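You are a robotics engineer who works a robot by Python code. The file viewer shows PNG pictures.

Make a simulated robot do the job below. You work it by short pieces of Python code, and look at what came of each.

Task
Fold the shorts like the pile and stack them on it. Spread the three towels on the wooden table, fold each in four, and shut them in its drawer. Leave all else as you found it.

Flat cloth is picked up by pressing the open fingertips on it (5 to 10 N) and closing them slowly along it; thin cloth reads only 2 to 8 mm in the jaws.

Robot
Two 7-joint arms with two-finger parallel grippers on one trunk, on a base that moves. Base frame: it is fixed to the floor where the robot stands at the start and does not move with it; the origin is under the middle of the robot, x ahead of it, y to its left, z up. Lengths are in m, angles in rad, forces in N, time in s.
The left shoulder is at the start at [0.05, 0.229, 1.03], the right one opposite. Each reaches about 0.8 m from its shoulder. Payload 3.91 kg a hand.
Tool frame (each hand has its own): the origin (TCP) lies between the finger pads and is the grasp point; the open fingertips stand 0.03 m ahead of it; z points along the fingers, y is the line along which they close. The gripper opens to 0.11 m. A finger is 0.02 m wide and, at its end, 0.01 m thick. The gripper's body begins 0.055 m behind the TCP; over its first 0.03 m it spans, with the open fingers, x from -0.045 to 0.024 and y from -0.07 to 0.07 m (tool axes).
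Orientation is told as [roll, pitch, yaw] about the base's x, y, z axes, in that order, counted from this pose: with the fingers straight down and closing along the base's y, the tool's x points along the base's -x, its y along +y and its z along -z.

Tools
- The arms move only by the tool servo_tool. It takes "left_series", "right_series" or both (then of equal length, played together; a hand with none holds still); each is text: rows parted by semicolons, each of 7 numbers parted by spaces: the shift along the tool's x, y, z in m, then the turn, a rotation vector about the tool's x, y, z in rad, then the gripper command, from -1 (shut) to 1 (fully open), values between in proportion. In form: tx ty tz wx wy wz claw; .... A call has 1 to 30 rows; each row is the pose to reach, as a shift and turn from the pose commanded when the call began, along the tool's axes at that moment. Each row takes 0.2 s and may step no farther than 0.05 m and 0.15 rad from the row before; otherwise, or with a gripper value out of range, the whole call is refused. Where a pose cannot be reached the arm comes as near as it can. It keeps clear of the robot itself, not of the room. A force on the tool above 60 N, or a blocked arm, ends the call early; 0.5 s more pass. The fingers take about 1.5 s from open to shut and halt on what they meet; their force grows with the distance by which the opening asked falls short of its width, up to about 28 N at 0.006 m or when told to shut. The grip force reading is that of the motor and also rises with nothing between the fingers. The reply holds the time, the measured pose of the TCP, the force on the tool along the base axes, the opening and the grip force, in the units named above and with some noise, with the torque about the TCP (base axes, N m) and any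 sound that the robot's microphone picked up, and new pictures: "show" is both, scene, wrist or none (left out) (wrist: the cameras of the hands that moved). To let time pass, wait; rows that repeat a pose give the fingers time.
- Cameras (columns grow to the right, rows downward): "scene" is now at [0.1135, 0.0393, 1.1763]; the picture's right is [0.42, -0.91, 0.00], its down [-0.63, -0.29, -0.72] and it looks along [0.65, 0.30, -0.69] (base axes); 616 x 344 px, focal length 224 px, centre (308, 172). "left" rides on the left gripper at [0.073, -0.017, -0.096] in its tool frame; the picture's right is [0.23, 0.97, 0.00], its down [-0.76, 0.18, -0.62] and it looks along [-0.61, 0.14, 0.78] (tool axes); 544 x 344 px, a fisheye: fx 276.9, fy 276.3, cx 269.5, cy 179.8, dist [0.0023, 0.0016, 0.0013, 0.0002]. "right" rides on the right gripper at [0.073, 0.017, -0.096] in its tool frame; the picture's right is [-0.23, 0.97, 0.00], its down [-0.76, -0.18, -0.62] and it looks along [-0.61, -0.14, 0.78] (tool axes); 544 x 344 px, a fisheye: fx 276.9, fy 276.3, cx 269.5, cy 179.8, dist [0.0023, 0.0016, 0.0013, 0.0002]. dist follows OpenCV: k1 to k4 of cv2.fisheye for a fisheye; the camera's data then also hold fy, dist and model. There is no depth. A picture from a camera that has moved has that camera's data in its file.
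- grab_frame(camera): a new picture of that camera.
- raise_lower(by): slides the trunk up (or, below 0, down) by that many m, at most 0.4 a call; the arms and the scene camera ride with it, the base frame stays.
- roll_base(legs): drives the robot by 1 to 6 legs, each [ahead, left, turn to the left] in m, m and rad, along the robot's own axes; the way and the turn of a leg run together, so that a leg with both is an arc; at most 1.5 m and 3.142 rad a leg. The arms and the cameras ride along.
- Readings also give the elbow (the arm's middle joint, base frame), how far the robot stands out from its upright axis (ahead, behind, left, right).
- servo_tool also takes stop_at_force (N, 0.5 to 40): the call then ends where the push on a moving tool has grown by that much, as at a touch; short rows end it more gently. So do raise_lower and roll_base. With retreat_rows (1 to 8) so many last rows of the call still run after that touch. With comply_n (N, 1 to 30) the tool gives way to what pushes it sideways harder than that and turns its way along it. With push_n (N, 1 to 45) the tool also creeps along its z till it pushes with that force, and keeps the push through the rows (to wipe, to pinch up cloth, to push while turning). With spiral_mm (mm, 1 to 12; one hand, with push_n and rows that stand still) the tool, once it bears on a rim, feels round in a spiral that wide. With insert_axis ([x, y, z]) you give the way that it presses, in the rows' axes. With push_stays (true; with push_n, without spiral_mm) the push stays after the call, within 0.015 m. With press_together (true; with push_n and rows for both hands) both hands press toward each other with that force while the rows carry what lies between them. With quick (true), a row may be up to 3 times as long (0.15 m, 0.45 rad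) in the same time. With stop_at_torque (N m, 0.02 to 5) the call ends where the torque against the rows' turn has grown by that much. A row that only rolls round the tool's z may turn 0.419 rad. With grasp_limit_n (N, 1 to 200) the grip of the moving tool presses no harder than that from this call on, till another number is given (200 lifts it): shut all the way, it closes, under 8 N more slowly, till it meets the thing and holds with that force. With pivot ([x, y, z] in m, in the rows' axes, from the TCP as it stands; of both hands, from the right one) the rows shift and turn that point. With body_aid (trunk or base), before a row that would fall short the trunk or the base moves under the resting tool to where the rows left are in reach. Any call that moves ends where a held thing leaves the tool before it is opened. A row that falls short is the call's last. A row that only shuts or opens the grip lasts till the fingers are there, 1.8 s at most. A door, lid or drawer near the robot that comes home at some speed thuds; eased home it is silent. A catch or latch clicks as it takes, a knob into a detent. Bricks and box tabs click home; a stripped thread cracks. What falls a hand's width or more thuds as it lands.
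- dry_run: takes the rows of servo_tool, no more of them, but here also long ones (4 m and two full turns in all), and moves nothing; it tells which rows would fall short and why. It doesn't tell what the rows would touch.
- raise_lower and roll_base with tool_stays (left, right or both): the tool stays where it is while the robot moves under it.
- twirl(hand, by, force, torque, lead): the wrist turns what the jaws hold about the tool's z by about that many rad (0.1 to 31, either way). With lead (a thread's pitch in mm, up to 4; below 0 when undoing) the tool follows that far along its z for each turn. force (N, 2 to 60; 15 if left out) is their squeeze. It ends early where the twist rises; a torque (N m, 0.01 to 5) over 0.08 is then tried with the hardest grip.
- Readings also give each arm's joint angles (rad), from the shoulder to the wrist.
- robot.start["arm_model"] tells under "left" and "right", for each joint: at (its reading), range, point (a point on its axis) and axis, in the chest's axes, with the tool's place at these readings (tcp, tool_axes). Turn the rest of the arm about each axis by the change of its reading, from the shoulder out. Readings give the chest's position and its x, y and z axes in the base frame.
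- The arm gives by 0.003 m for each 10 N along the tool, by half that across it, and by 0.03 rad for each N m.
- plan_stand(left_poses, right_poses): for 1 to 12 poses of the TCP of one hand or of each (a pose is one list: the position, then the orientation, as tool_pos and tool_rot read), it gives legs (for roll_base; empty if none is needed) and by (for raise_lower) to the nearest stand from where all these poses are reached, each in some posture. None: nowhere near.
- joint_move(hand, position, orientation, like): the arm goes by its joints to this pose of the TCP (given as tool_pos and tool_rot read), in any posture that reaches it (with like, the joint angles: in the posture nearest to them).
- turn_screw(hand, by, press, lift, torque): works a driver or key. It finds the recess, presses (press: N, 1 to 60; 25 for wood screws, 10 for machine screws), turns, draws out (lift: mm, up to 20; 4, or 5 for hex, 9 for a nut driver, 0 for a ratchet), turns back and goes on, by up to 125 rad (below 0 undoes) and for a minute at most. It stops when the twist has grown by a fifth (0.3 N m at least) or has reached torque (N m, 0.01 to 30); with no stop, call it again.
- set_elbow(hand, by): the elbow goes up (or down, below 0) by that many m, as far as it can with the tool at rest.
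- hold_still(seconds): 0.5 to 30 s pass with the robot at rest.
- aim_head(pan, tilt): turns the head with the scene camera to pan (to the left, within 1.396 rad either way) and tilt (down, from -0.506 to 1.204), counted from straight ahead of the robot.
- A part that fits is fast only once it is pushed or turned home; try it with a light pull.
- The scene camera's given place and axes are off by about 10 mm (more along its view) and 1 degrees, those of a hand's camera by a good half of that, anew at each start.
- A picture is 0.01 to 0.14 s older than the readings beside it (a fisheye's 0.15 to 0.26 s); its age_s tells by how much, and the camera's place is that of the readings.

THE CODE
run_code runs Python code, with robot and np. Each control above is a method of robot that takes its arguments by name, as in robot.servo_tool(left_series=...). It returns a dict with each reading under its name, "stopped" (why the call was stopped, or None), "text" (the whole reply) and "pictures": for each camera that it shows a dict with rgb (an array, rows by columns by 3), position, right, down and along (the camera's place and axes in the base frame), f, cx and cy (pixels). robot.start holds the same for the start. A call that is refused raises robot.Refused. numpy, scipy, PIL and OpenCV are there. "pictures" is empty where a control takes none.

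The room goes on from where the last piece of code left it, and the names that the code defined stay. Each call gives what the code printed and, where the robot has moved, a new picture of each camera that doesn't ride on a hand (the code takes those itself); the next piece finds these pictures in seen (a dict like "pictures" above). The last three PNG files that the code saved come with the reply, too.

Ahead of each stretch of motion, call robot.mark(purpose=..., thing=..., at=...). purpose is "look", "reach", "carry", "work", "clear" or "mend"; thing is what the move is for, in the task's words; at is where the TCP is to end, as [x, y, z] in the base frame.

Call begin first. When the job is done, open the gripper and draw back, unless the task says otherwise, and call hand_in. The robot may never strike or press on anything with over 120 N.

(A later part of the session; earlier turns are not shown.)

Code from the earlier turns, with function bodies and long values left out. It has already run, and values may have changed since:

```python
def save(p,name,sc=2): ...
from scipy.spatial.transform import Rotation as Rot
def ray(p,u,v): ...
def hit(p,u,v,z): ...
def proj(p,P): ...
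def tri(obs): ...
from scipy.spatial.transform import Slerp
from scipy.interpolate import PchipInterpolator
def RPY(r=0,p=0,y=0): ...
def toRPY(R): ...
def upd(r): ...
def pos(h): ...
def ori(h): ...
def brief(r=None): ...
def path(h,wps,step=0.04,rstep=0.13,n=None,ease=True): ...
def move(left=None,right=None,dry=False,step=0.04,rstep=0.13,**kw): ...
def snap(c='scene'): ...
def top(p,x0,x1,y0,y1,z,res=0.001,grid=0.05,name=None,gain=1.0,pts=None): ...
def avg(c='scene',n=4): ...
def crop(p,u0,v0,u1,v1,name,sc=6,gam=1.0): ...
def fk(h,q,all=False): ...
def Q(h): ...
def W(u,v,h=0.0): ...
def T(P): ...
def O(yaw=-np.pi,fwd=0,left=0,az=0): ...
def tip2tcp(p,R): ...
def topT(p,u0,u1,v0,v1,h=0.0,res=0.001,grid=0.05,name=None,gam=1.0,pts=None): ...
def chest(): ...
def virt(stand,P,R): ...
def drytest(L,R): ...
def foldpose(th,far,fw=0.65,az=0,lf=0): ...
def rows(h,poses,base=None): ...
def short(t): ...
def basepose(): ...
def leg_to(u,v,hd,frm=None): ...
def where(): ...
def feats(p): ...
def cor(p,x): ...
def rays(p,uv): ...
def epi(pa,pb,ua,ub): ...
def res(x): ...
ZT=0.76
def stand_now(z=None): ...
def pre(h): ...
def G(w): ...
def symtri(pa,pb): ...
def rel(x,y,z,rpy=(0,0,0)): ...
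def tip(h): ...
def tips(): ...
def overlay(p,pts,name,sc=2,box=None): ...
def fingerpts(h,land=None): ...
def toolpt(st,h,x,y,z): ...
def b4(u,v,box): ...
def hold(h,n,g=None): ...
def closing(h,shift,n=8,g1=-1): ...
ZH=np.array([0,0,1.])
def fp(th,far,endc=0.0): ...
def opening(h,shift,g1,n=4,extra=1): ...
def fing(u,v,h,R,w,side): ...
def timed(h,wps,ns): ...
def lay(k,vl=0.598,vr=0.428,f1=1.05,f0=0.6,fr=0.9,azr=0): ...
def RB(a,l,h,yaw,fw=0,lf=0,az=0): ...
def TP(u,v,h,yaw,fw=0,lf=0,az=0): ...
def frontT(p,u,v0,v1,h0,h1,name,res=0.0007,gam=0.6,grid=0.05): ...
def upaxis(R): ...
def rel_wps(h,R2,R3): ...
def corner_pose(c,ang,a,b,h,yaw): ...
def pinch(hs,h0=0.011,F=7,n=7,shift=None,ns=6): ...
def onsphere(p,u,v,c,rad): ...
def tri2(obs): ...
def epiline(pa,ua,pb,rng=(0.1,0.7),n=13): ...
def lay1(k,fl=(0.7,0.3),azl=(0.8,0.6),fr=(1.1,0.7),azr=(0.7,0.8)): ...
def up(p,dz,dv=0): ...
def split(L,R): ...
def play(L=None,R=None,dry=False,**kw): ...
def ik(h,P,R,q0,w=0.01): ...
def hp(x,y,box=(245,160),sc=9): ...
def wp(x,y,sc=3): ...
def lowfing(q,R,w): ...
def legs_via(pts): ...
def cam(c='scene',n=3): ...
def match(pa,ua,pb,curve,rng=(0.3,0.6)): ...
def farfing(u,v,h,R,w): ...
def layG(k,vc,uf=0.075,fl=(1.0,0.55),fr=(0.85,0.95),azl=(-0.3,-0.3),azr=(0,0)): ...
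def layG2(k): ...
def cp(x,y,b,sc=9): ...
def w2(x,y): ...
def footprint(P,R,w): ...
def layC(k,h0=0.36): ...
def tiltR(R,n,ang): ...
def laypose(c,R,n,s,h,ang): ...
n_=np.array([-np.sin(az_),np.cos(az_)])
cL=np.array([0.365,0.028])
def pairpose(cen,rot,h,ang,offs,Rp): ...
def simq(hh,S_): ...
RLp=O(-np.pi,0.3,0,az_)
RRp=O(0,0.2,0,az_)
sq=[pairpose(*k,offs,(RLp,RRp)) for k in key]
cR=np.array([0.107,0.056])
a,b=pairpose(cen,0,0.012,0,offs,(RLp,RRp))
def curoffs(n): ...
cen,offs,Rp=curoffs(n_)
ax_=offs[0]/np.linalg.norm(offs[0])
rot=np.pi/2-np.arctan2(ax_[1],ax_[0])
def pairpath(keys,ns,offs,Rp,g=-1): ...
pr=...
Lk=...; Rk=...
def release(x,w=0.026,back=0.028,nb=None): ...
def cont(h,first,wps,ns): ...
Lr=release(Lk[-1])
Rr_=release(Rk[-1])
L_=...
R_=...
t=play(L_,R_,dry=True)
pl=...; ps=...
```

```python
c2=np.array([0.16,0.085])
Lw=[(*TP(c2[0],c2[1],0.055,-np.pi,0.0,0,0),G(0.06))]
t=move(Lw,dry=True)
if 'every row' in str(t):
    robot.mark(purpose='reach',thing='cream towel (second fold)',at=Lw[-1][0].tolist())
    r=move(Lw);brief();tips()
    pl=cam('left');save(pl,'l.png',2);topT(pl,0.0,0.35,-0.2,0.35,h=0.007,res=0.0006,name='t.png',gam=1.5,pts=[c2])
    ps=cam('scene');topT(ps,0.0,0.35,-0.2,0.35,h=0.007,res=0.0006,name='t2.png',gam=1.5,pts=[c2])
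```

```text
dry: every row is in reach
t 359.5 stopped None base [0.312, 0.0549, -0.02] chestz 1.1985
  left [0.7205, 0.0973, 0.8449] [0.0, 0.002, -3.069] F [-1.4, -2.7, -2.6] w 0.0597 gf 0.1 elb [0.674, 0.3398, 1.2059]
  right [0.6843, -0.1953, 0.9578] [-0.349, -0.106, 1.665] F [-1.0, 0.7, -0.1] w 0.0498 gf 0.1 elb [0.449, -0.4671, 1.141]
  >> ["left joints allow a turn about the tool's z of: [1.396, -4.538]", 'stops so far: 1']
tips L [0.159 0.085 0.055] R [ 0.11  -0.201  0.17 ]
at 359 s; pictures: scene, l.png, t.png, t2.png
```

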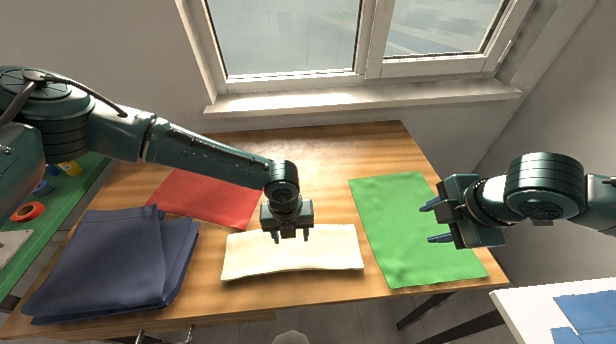

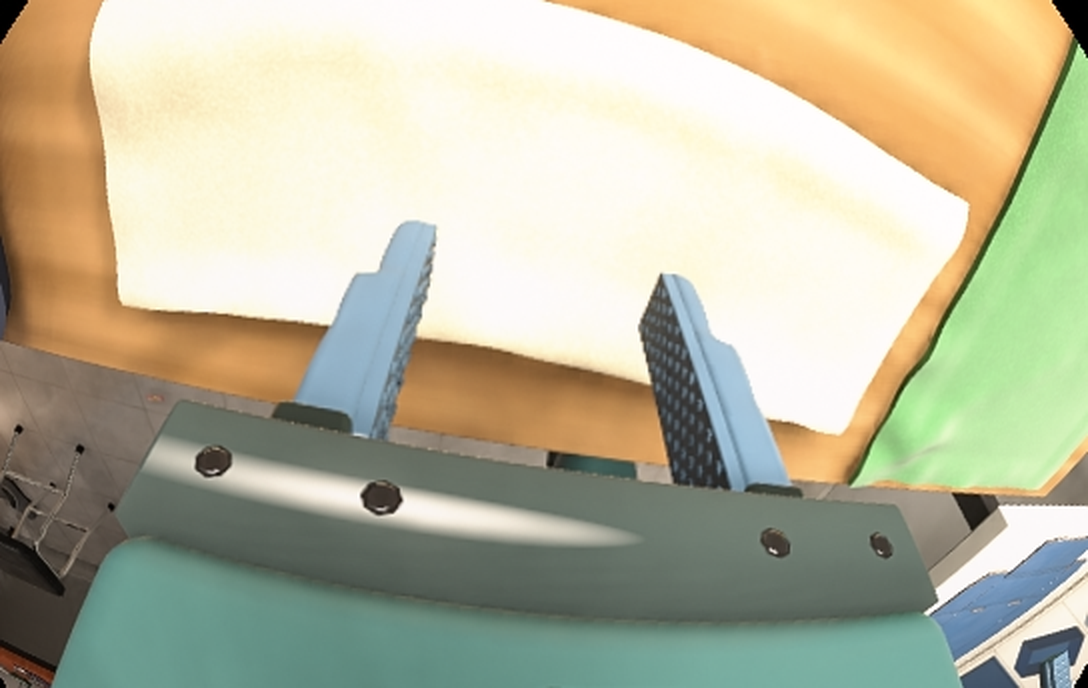

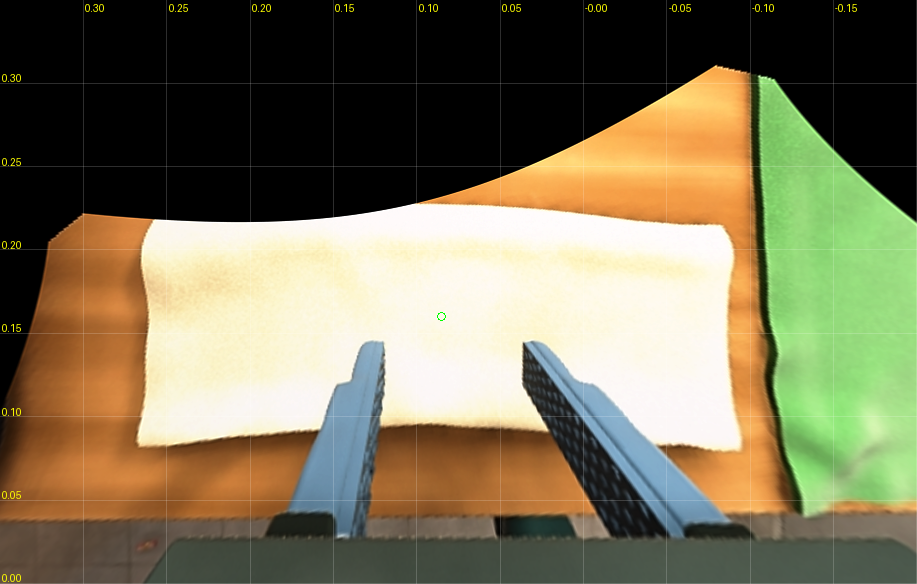

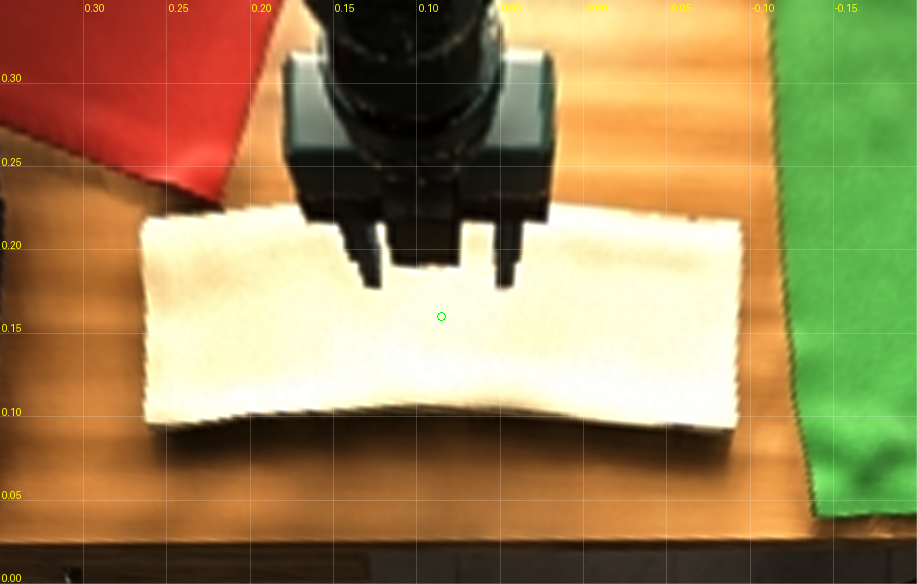

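```python
c2=np.array([0.162,0.0865])
P_,Rm=TP(c2[0],c2[1],0.014,-np.pi,0.0,0,0)
robot.mark(purpose='work',thing='cream towel (second fold)',at=P_.tolist())
r=move([(P_,Rm,G(0.06))],step=0.025);tips()
r=pinch(['left'],h0=0.012,F=8,n=8,ns=5)
ps=cam('scene');crop(ps,200,190,400,310,'c.png',5,1.3)
pl=cam('left');save(pl,'l.png',2);topT(pl,0.0,0.35,-0.2,0.35,h=0.007,res=0.0006,name='t.png',gam=1.5,pts=[tip('left')])
```

```text
tips L [0.163 0.087 0.014] R [ 0.11  -0.201  0.169]
t 365.0 stopped None base [0.312, 0.0549, -0.02] chestz 1.1982
  left [0.725, 0.0978, 0.7954] [0.005, 0.004, -3.063] F [-1.4, -2.3, 8.4] w 0.0092 gf 27.9 elb [0.6738, 0.3321, 1.169]
  right [0.684, -0.1953, 0.9577] [-0.351, -0.106, 1.665] F [-0.9, 0.5, -0.2] w 0.0498 gf 0.1 elb [0.449, -0.4671, 1.141]
  >> ["left joints allow a turn about the tool's z of: [1.396, -4.712]", 'stops so far: 1']
tips L [0.163 0.085 0.005] R [ 0.109 -0.201  0.17 ]
at 365 s; pictures: scene, c.png, l.png, t.png
```

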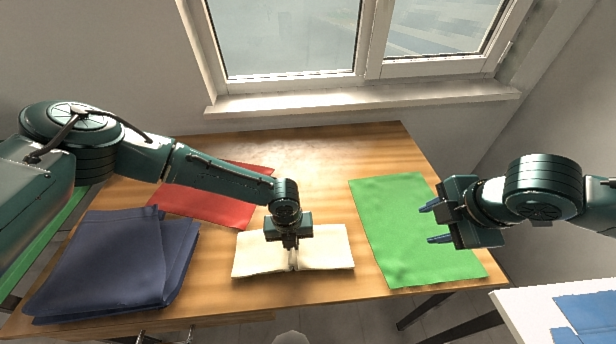

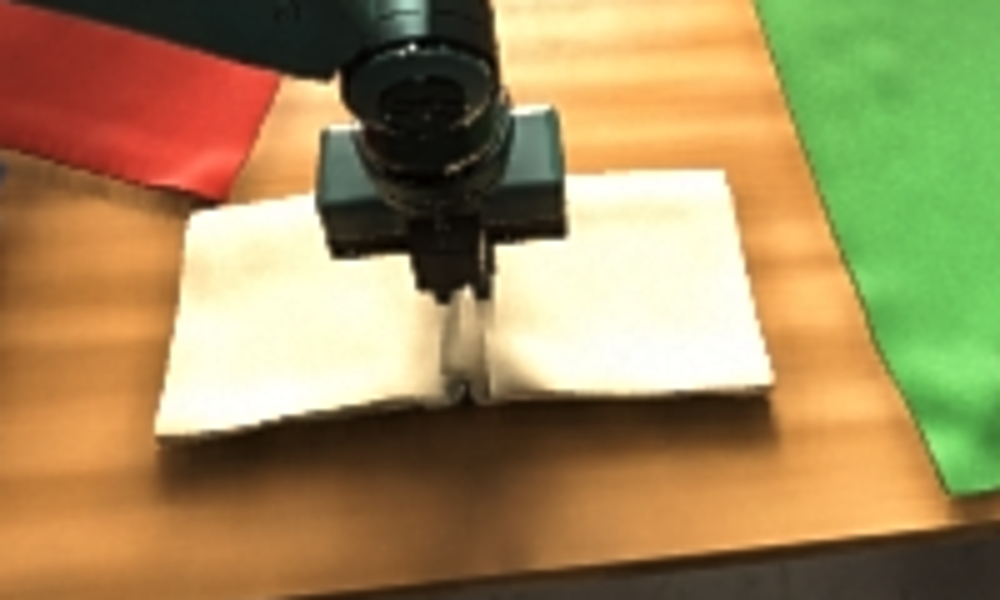

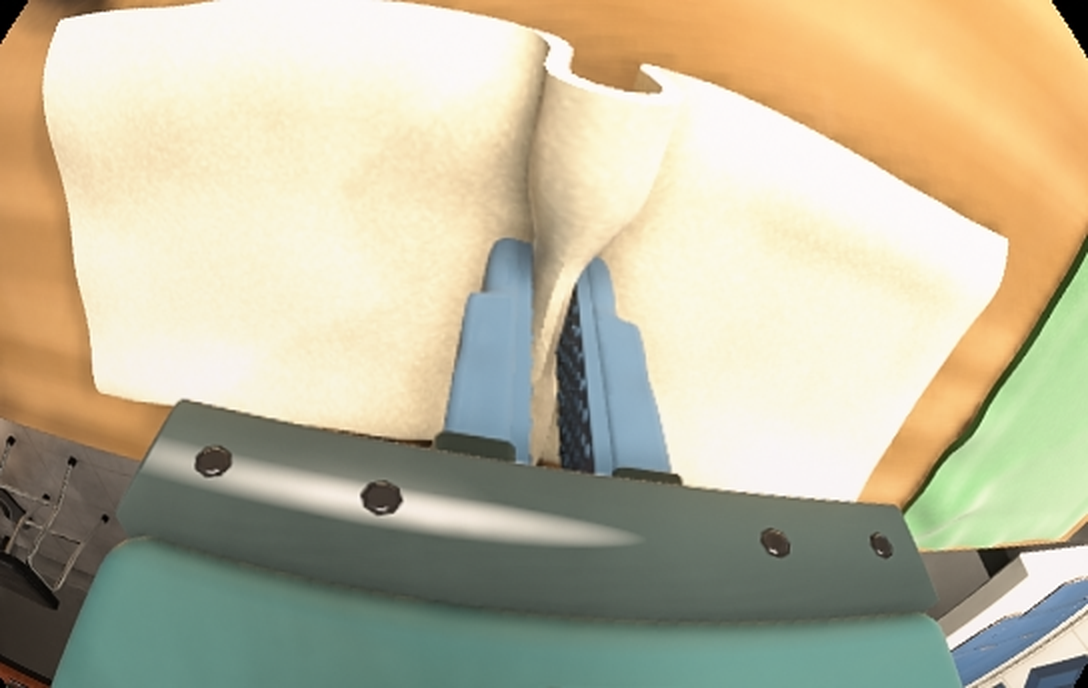

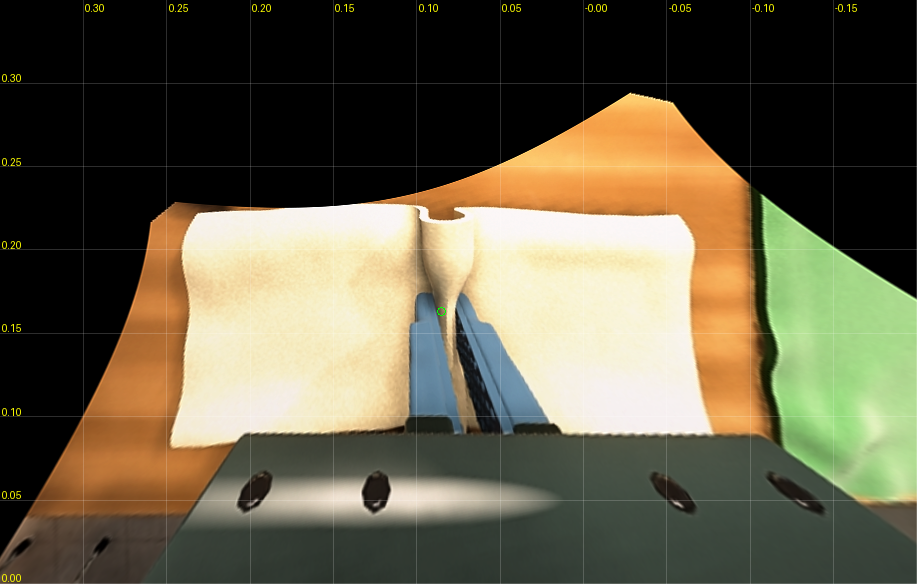

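```python
def onepath(keys,ns,R,n,g=-1):
    K=np.array([[k[0][0],k[0][1],*k[1:]] for k in keys]);s=np.r_[0,np.cumsum(ns)];X=PchipInterpolator(s,K)(np.arange(1,s[-1]+1))
    return [(*pairpose(x[:2],x[2],x[3],x[4],[np.zeros(2),np.zeros(2),np.asarray(n)],(R,R))[0],g) for x in X]
c2=tip('left')[:2];R2=O(-np.pi,0,0,0);n2=np.array([0,1.0])
L_=onepath([(c2,0,0.006,0),(c2,0,0.012,0),(c2,0,0.14,0),((0.21,0.088),0.7,0.195,0),((0.265,0.09),np.pi/2,0.18,0.05)],[1,6,6,8],R2,n2)
t=play(L_,dry=True)
if 'every row' in str(t):
    robot.mark(purpose='work',thing='cream towel (second fold)',at=L_[-1][0].tolist())
    r=play(L_);brief();tips()
    ps=cam('scene');crop(ps,200,130,400,290,'c.png',5,1.0)
    pl=cam('left');pr=cam('right');save(pl,'l.png',2);save(pr,'r.png',2)
```

```text
dry: every row is in reach
t 369.8 stopped None base [0.312, 0.0549, -0.02] chestz 1.1938
  left [0.8246, 0.1119, 0.9651] [0.047, 0.002, -1.485] F [-1.1, -1.8, -1.8] w 0.0089 gf 27.5 elb [0.664, 0.3429, 1.2701]
  right [0.6845, -0.1954, 0.9575] [-0.349, -0.107, 1.665] F [-0.9, 0.8, -0.2] w 0.0498 gf 0.1 elb [0.4491, -0.4671, 1.138]
  >> ["left joints allow a turn about the tool's z of: [2.618, -3.665]", 'stops so far: 1']
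tips L [0.265 0.091 0.175] R [ 0.11  -0.201  0.169]
at 371 s; pictures: scene, c.png, l.png, r.png
```

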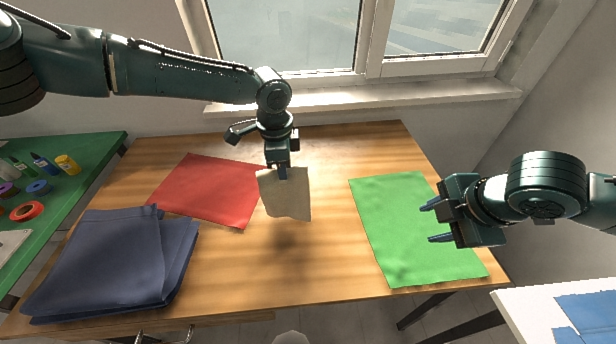

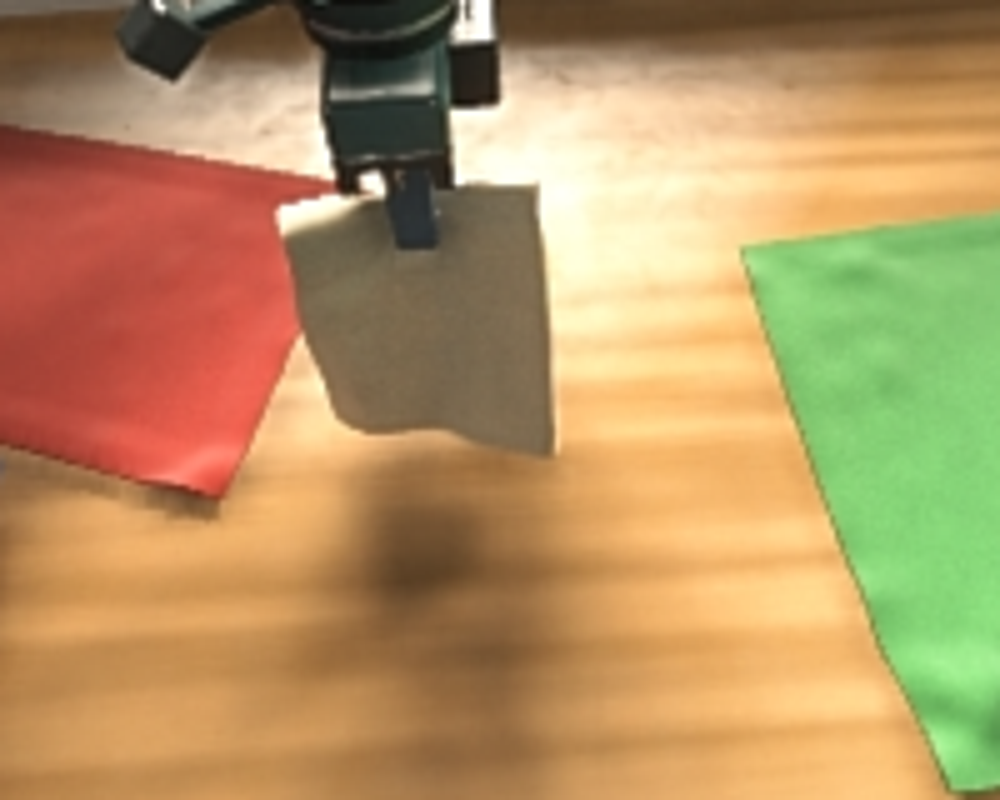

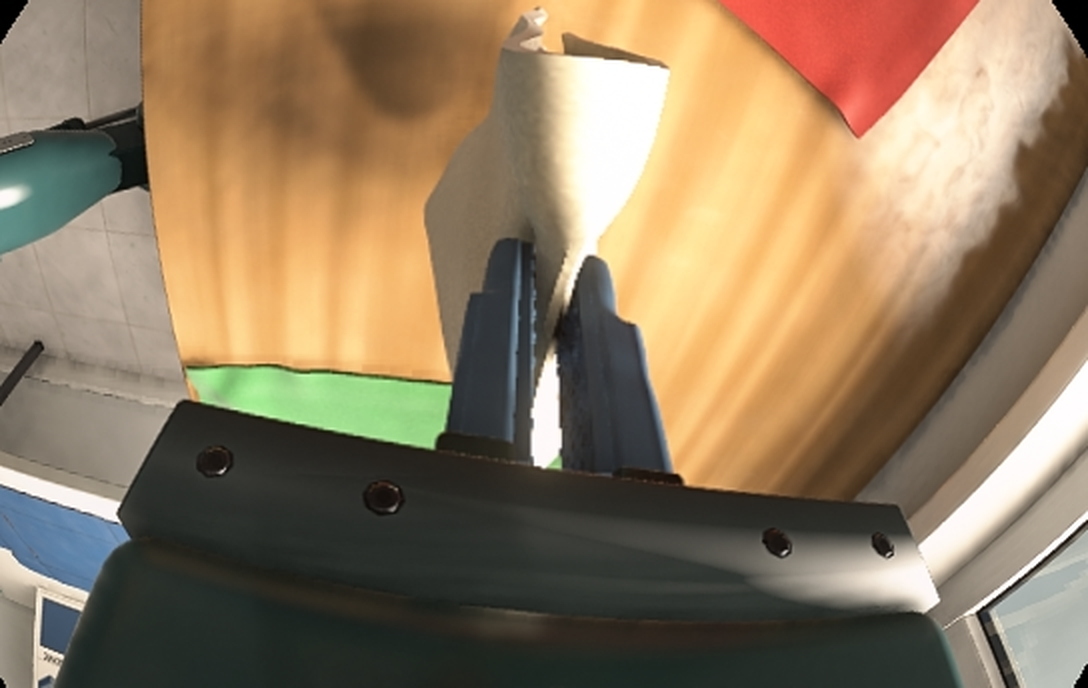

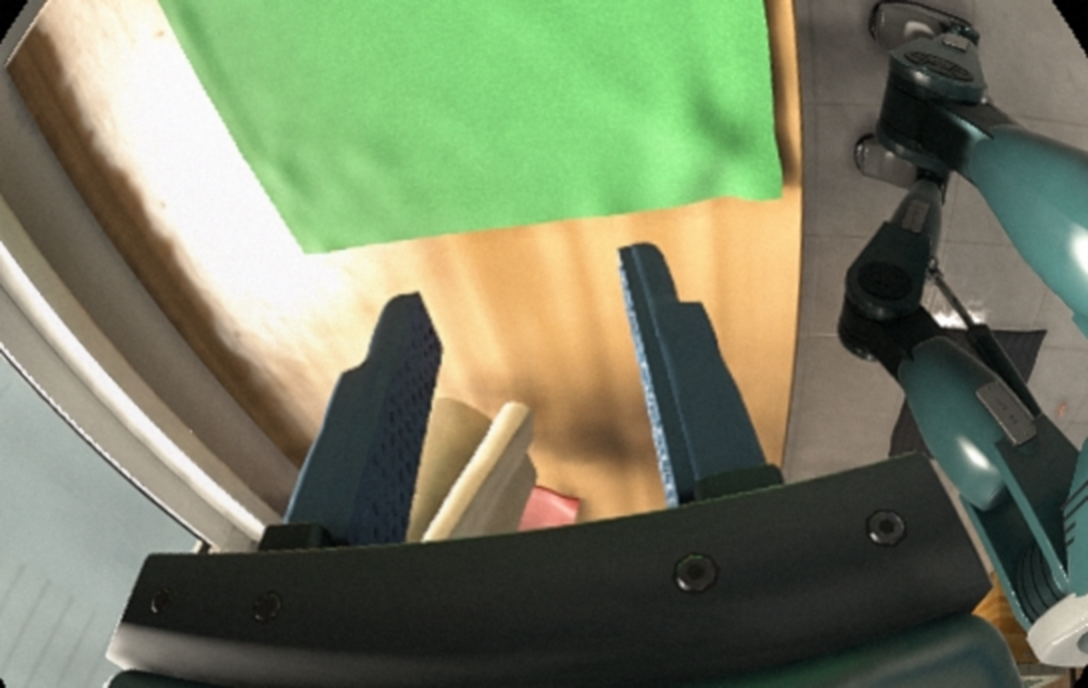

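```python
hp_=np.pi/2
Lk=onepath([((0.265,0.09),hp_,0.18,0.05),((0.262,0.09),hp_,0.155,0.1),((0.215,0.09),hp_,0.128,0.25),((0.148,0.09),hp_,0.072,0.55),((0.092,0.09),hp_,0.024,0.8)],[2,3,5,5],R2,n2)
Lr=release(Lk[-1],w=0.036,back=0.035)
L_=cont('left',Lk,Lr+[(*TP(0.07,0.12,0.12,-np.pi/2,0.45,-0.1,0),G(0.04)),(*TP(0.12,0.2,0.17,-2.1,0.3,0,0),G(0.05))],[2,2,2,4,4])
t=play(L_,dry=True)
if 'every row' in str(t):
    robot.mark(purpose='work',thing='cream towel (second fold)',at=Lk[-1][0].tolist())
    r=play(L_[:len(Lk)]);brief();tips()
    p0=cam('left',1);save(p0,'l0.png',2)
    robot.mark(purpose='clear',thing='cream towel',at=L_[-1][0].tolist())
    r=play(L_[len(Lk):]);brief();tips()
    ps=cam('scene');crop(ps,220,190,380,310,'c.png',6,1.3)
    pl=cam('left');save(pl,'l.png',2)
```

```text
dry: every row is in reach
t 374.1 stopped None base [0.312, 0.0549, -0.02] chestz 1.1945
  left [0.6318, 0.0965, 0.8051] [0.797, -0.005, -1.499] F [-0.5, -1.8, -0.7] w 0.0089 gf 26.4 elb [0.6629, 0.2802, 1.097]
  right [0.6844, -0.1953, 0.9574] [-0.349, -0.107, 1.665] F [-1.1, 0.7, 0.2] w 0.0498 gf 0.1 elb [0.4491, -0.4671, 1.138]
  >> ["left joints allow a turn about the tool's z of: [4.189, -3.142]", 'stops so far: 1']
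tips L [0.092 0.091 0.024] R [ 0.11  -0.201  0.169]
t 377.5 stopped None base [0.312, 0.0549, -0.02] chestz 1.1962
  left [0.6633, 0.2073, 0.9596] [0.262, 0.153, -2.004] F [-1.2, -2.5, -1.8] w 0.0502 gf 0.0 elb [0.6031, 0.4691, 1.2799]
  right [0.6843, -0.1953, 0.9574] [-0.349, -0.107, 1.665] F [-0.8, 0.5, -0.1] w 0.0498 gf 0.0 elb [0.4493, -0.4671, 1.139]
  >> ["left joints allow a turn about the tool's z of: [2.793, -3.491]", 'stops so far: 1']
tips L [0.119 0.199 0.171] R [ 0.11  -0.201  0.169]
at 378 s; pictures: scene, l0.png, c.png, l.png
```

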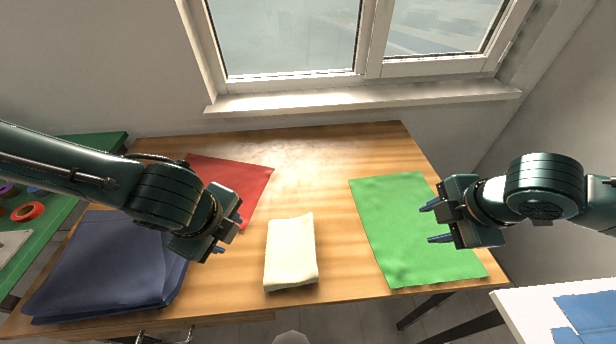

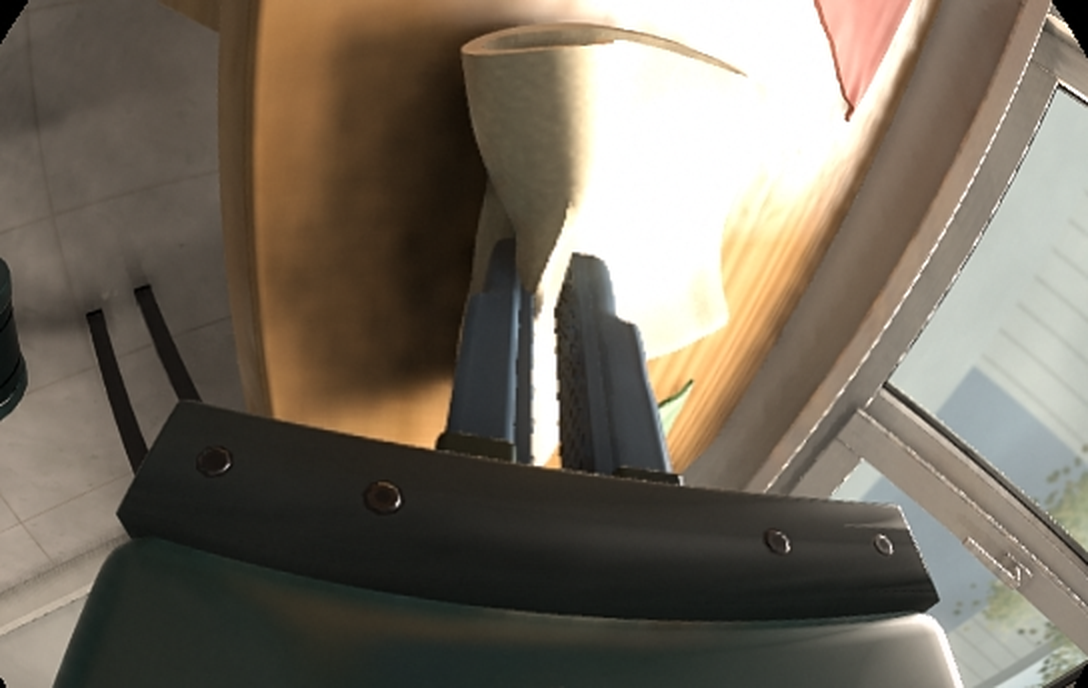

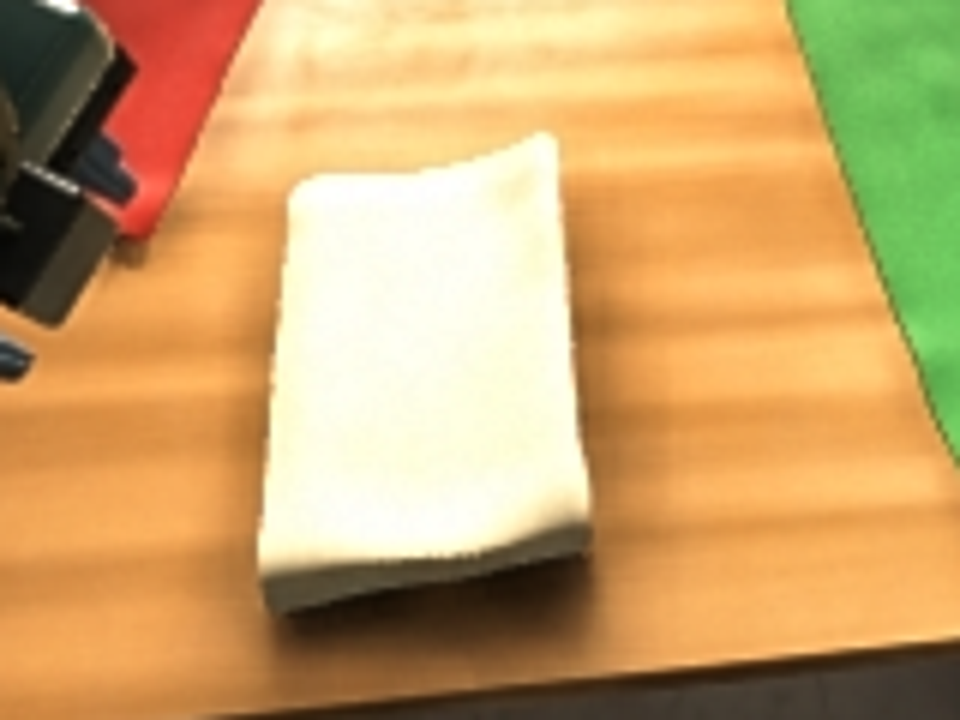

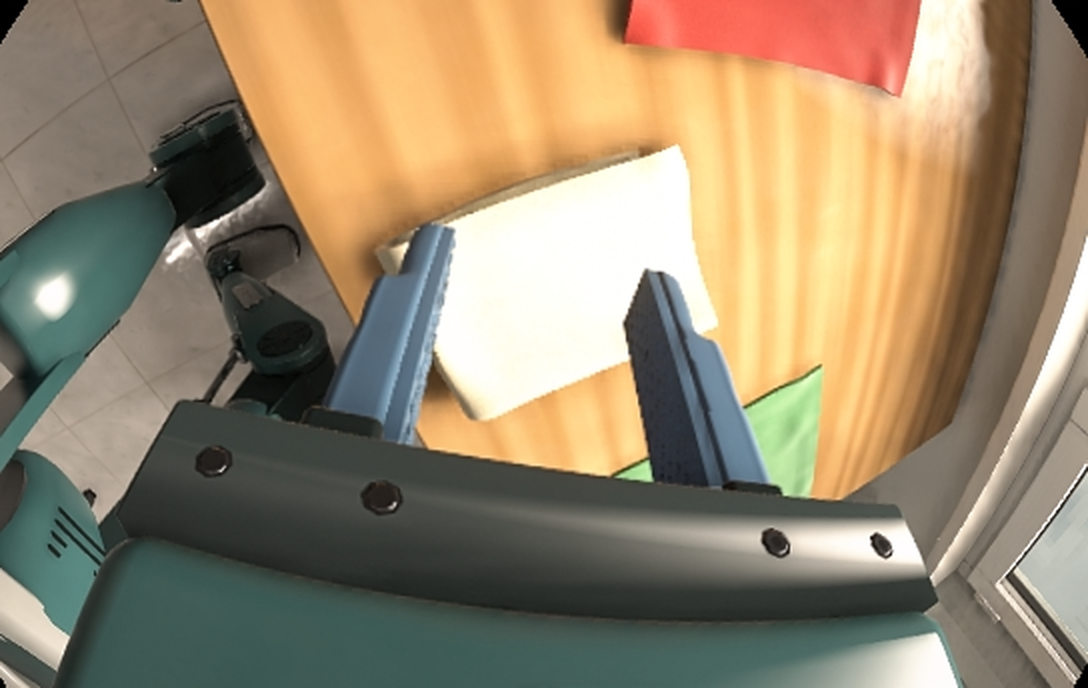

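```python
pl=cam('left',6);crop(pl,175,55,375,220,'c.png',6,1.6)
pr=cam('right',6);save(pr,'r.png',2)
topT(pl,0.0,0.32,-0.05,0.25,h=0.008,res=0.0004,name='t.png',gam=1.8,grid=0.02)
ps=cam('scene',6);print(tri2([(ps,220+295/6-.5,190+180/6-.5),(pl,340,73)]),tri2([(ps,220+550/6-.5,190+135/6-.5),(pl,358,163)]),tri2([(ps,220+275/6-.5,190+612/6-.5),(pl,188,124)]),tri2([(ps,220+588/6-.5,190+535/6-.5),(pl,240,209)]))
print(T(hit(pl,318,75.5,ZT+0.005)))
```

```text
(array([ 0.256,  0.152, -0.002]), [[-0.1, 0.8], [1.9, 0.1]]) (array([0.25 , 0.025, 0.024]), [[-0.1, 1.6], [3.2, 0.2]]) (array([ 0.061,  0.158, -0.013]), [[-1.3, 1.9], [3.9, 1.0]]) (array([0.072, 0.028, 0.013]), [[-0.4, 1.2], [2.0, 0.4]])
[0.221 0.162 0.005]
at 378 s; pictures: c.png, r.png, t.png
```

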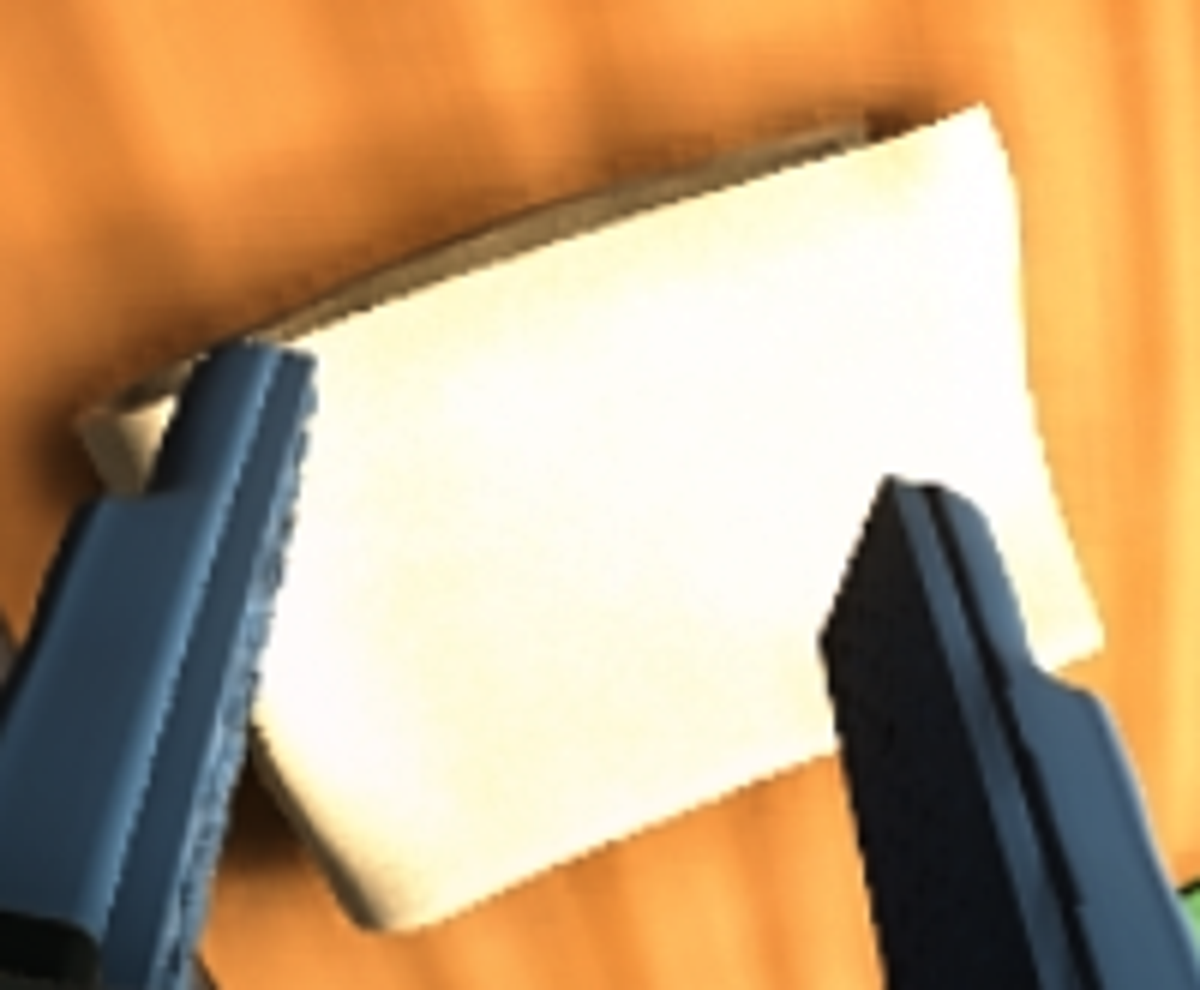

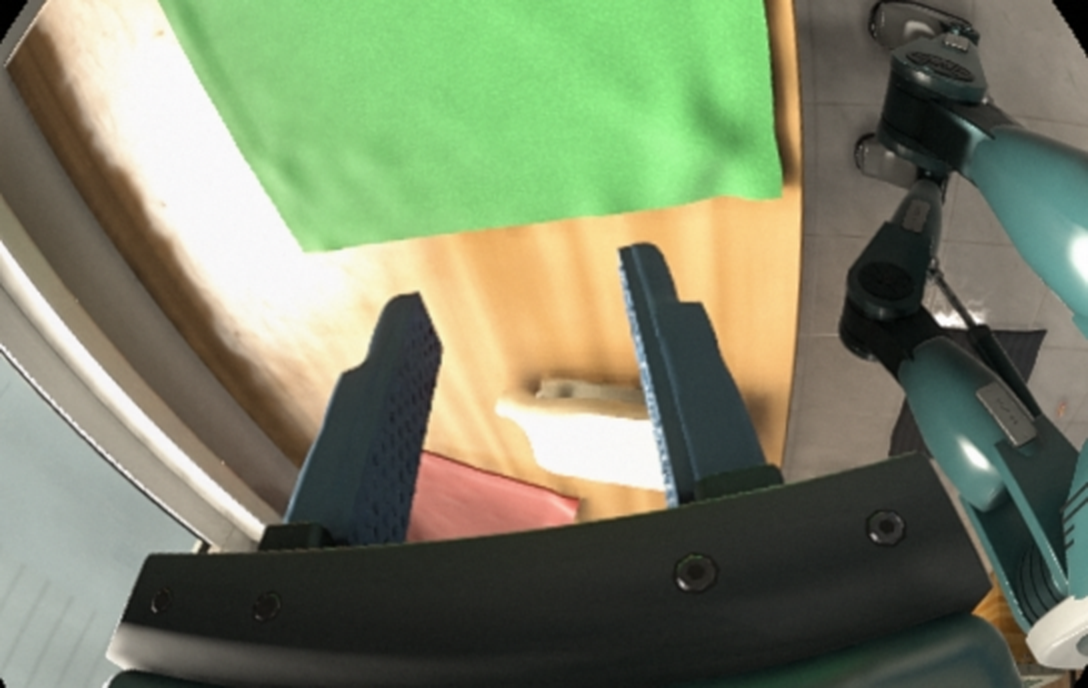

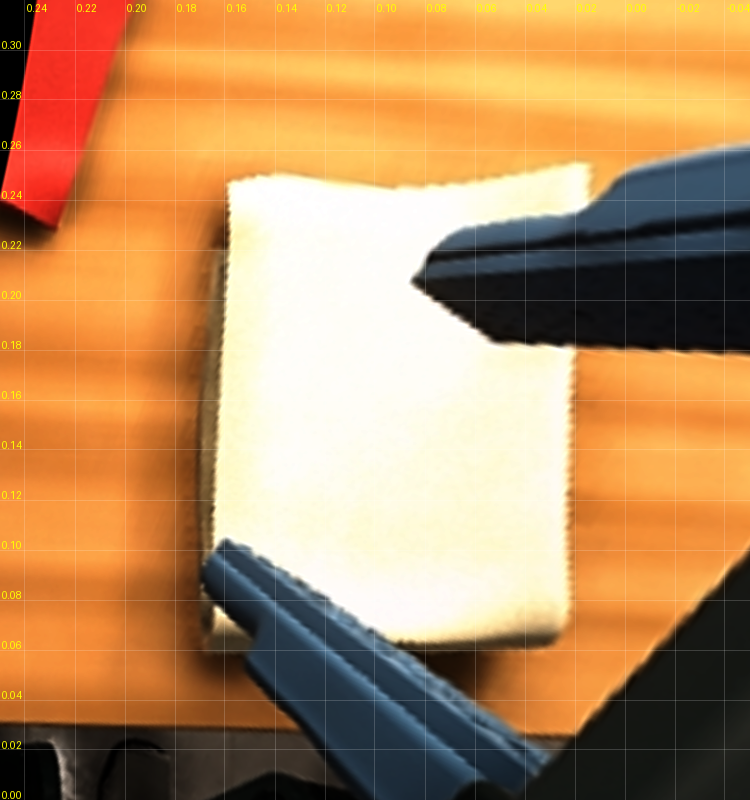

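```python
def plan_fold1(near,far,inset,shift,tl,tr,rot,cend,nlay=None):
    near,far=np.array(near),np.array(far);d=(far-near)/np.linalg.norm(far-near);az=np.arctan2(d[1],d[0]);n=np.array([-d[1],d[0]])
    a=far-inset*d+shift*n;b=near+inset*d+shift*n;cen=(a+b)/2
    Rp=(O(-np.pi,tl,0,az),O(0,tr,0,az));offs=[a-cen,b-cen,n];nl=Rot.from_euler('z',rot).as_matrix()[:2,:2]@n;ce=np.array(cend)
    key=[(cen,0,0.05,0),(cen,0,0.005,0),(cen,0,0.12,0),((cen+ce-0.124*nl)/2,rot/2,0.155,0),(ce-0.124*nl,rot,0.14,0.05),(ce-0.05*nl,rot,0.062,0.48),(ce,rot,0.018,0.75),(ce+0.035*nl,rot,0.035,0.75)]
    return dict(cen=cen,offs=offs,Rp=Rp,key=key,nl=nl,sq=[pairpose(*k,offs,Rp) for k in key])
FG=plan_fold1((0.0445,-0.263),(0.3985,-0.2425),0.048,-0.002,0.35,0.15,1.16,(0.18,-0.19))
for st_ in[(-0.24,-0.04,-0.35,1.194),(-0.24,-0.06,-0.4,1.194),(-0.24,-0.06,-0.4,1.13)]:
    L_=[(*virt(st_,*x[0]),0) for x in FG['sq']];R_=[(*virt(st_,*x[1]),0) for x in FG['sq']]
    print(st_,short(drytest(L_,R_)))
    print(simq('left',L_)[1],simq('right',R_)[1])
    for hh,yw,ro in(('left',-np.pi,np.pi/2+0.35),):
        R2=O(yw,0,0,-0.35);n2=np.array([np.sin(0.35),np.cos(0.35)])
        S_=[pairpose(*k,[np.zeros(2),np.zeros(2),n2],(R2,R2))[0] for k in[((0.23,-0.2),0,0.01,0),((0.25,-0.12),ro/2,0.19,0),((0.265,-0.065),ro,0.17,0.05),((0.15,-0.065),ro,0.07,0.55),((0.092,-0.065),ro,0.022,0.8),((0.05,-0.065),ro,0.04,0.8)]]
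        print('  fold2',short(drytest([(*virt(st_,*x),0) for x in S_],None)))
```

```text
(-0.24, -0.04, -0.35, 1.194) every row is in reach
(0.0, [1.24, -0.27, -2.03, 0.35, 1.45, -1.0, -1.91]) (0.0, [0.66, 0.56, -1.2, 1.88, 0.71, -1.5, 0.75])
  fold2 left hand would fall short: row 6 (row 6: the arm would meet the robot's body; short by 0.007 m and 0.0 rad; no clear posture reaches the last pose fr
(-0.24, -0.06, -0.4, 1.194) every row is in reach
(0.0, [1.34, -0.05, -2.1, 0.74, 1.41, -0.98, -1.69]) (0.0, [0.68, 0.45, -1.23, 1.83, 0.68, -1.54, 0.75])
  fold2 left hand would fall short: row 6 (row 6: the arm would meet the robot's body; short by 0.019 m and 0.0 rad; no clear posture reaches the last pose fr
(-0.24, -0.06, -0.4, 1.13) every row is in reach
(0.0, [1.5, 0.03, -2.07, 0.94, 1.43, -1.07, -1.63]) (0.0, [0.81, 0.47, -1.22, 1.96, 0.81, -1.66, 0.83])
  fold2 left hand would fall short: row 6 (row 6: the arm would meet the robot's body; short by 0.034 m and 0.0 rad; no clear posture reaches the last pose fr
at 378 s; pictures: scene
```

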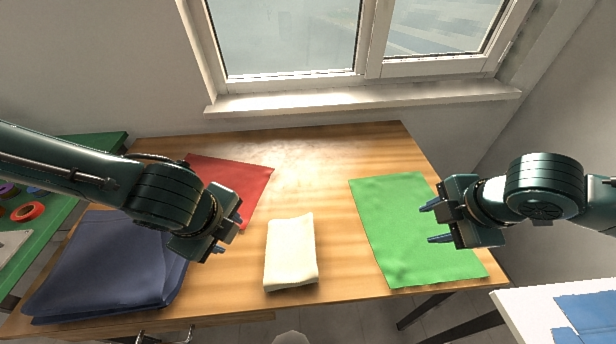

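```python
robot.mark(purpose='reach',thing='green towel (first fold)',at=FG['sq'][0][0][0].tolist())
lg=[leg_to(-0.24,-0.055,-0.39)];print(lg)
r=upd(robot.roll_base(legs=lg));where();print(r['stopped']);tips()
ps=cam('scene');save(ps,'s.png',2);topT(ps,0.0,0.5,-0.47,0.05,h=0.003,res=0.0007,name='t.png',gam=1.0)
Lw=[(*TP(0.28,-0.16,0.14,-2.8,0.35,0,0),G(0.05)),(*FG['sq'][0][0],G(0.05))]
Rw=[(*FG['sq'][0][1],G(0.05))]
t=move(Lw,Rw,dry=True)
if 'every row' in str(t) and not r['stopped']:
    r=move(Lw,Rw);brief();tips()
    pl=cam('left');pr=cam('right')
    topT(pl,0.15,0.5,-0.45,-0.05,h=0.003,res=0.0005,name='t1.png',gam=1.0,pts=[tip('left')]);topT(pr,0.0,0.3,-0.45,-0.05,h=0.003,res=0.0005,name='t2.png',gam=1.0,pts=[tip('right')])
```

```text
[[0.041597569988170546, -0.12384931934239736, -0.28999888719539313]]
stand u,v,hd,z -0.239 -0.051 -0.388 1.1963 odo [0.3335, -0.0713, -0.303]
None
tips L [ 0.151 -0.037  0.171] R [ 0.028 -0.418  0.17 ]
dry: every row is in reach
t 382.1 stopped None base [0.3335, -0.0717, -0.303] chestz 1.1963
  left [0.9282, -0.2212, 0.8378] [-0.002, 0.349, -3.002] F [-1.9, -2.5, -2.0] w 0.0502 gf 0.0 elb [0.732, 0.0058, 1.1479]
  right [0.677, -0.2553, 0.8397] [0.0, -0.15, 0.136] F [-0.2, 0.0, 0.0] w 0.0498 gf 0.1 elb [0.458, -0.4889, 0.9929]
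  >> ["left joints allow a turn about the tool's z of: [1.222, -4.712]", "right joints allow a turn about the tool's z of: [2.967, -4.363]", 'stops so far: 1']
tips L [ 0.351 -0.248  0.05 ] R [ 0.092 -0.263  0.05 ]
at 382 s; pictures: scene, t.png, t1.png, t2.png
```

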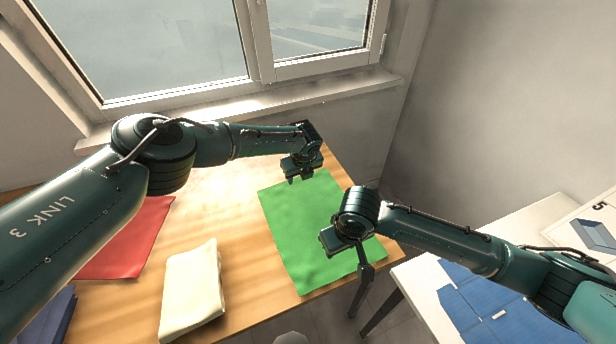

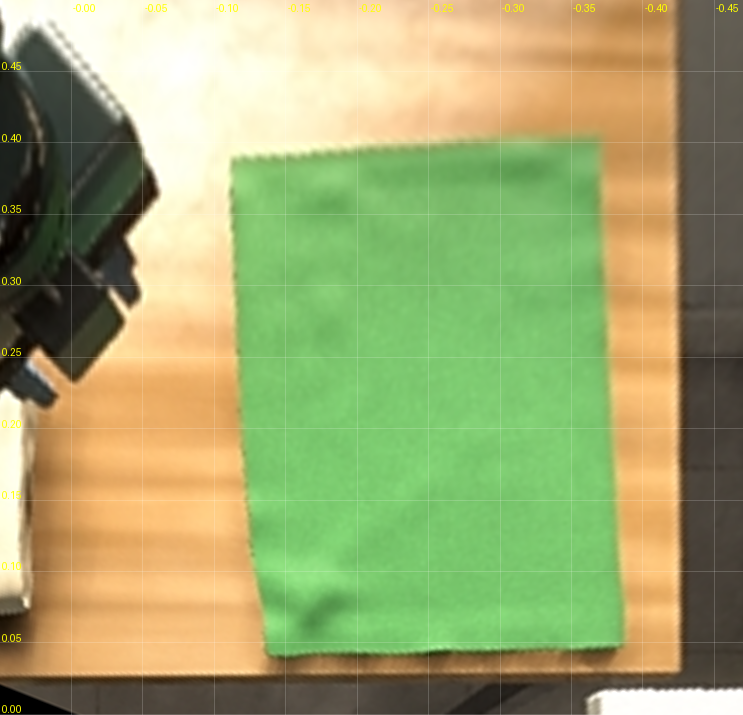

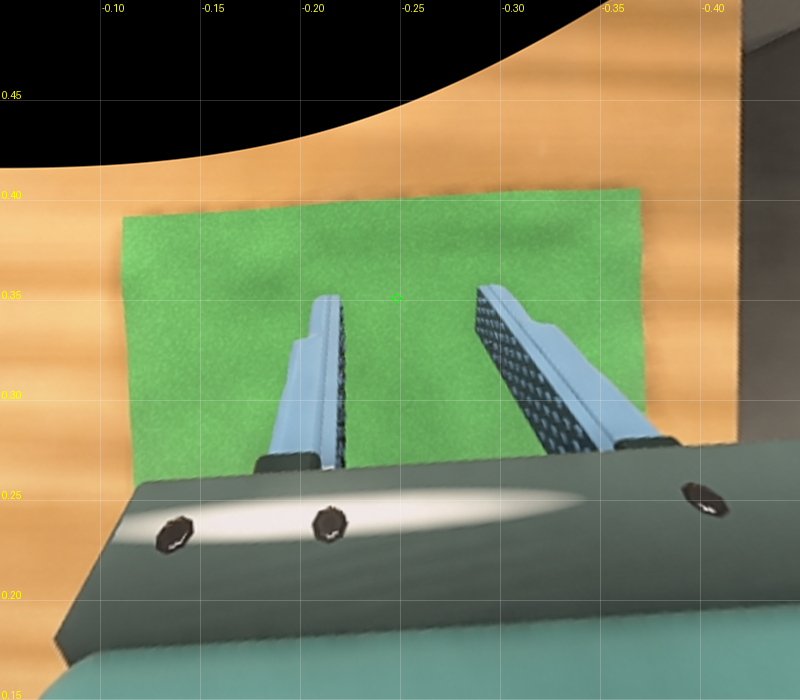

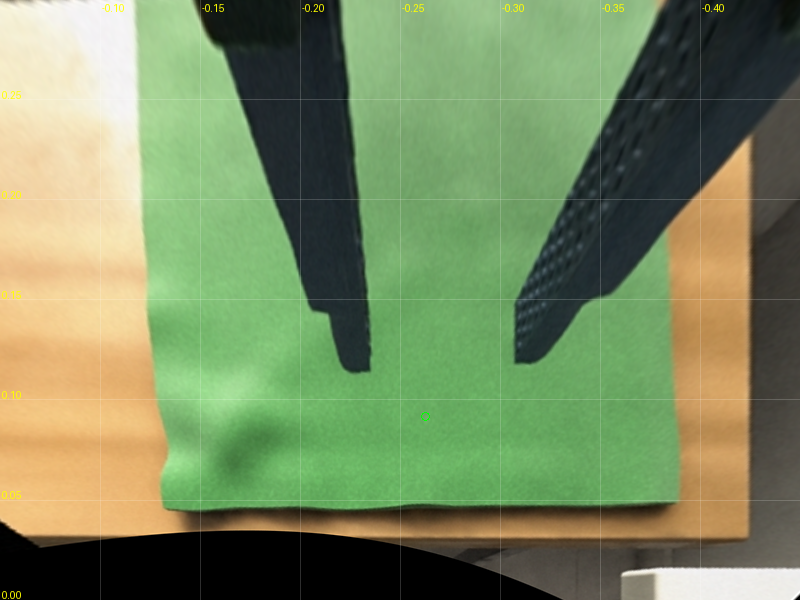

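```python
cL=np.array([0.350,-0.2445]);cR=np.array([0.092,-0.261]);n_=FG['offs'][2];cen=(cL+cR)/2;offs=[cL-cen,cR-cen,n_]
a,b=pairpose(cen,0,0.012,0,offs,FG['Rp'])
robot.mark(purpose='work',thing='green towel (first fold)',at=a[0].tolist())
r=move([(*a,G(0.05))],[(*b,G(0.05))],step=0.025);tips()
r=pinch(['left','right'],h0=0.011,F=7,n=7,ns=4)
pl=cam('left');pr=cam('right');save(pl,'l.png',2)
topT(pl,0.15,0.5,-0.45,-0.05,h=0.003,res=0.0005,name='t1.png',gam=1.0,pts=[tip('left')]);topT(pr,0.0,0.3,-0.45,-0.05,h=0.003,res=0.0005,name='t2.png',gam=1.0,pts=[tip('right')])
```

```text
tips L [ 0.35  -0.245  0.012] R [ 0.092 -0.262  0.012]
t 391.9 stopped None base [0.3335, -0.0717, -0.303] chestz 1.1961
  left [0.9305, -0.2173, 0.7948] [0.002, 0.36, -3.009] F [-2.5, -1.3, 6.5] w 0.0063 gf 6.3 elb [0.7183, -0.0071, 1.1151]
  right [0.6785, -0.2521, 0.7965] [0.005, -0.153, 0.135] F [-1.1, 2.1, 6.7] w 0.0059 gf 4.9 elb [0.452, -0.4831, 0.983]
  >> ["left joints allow a turn about the tool's z of: [1.222, -4.712]", "right joints allow a turn about the tool's z of: [2.967, -4.363]", 'stops so far: 1']
tips L [ 0.354 -0.245  0.007] R [ 0.094 -0.26   0.007]
at 392 s; pictures: scene, l.png, t1.png, t2.png
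```

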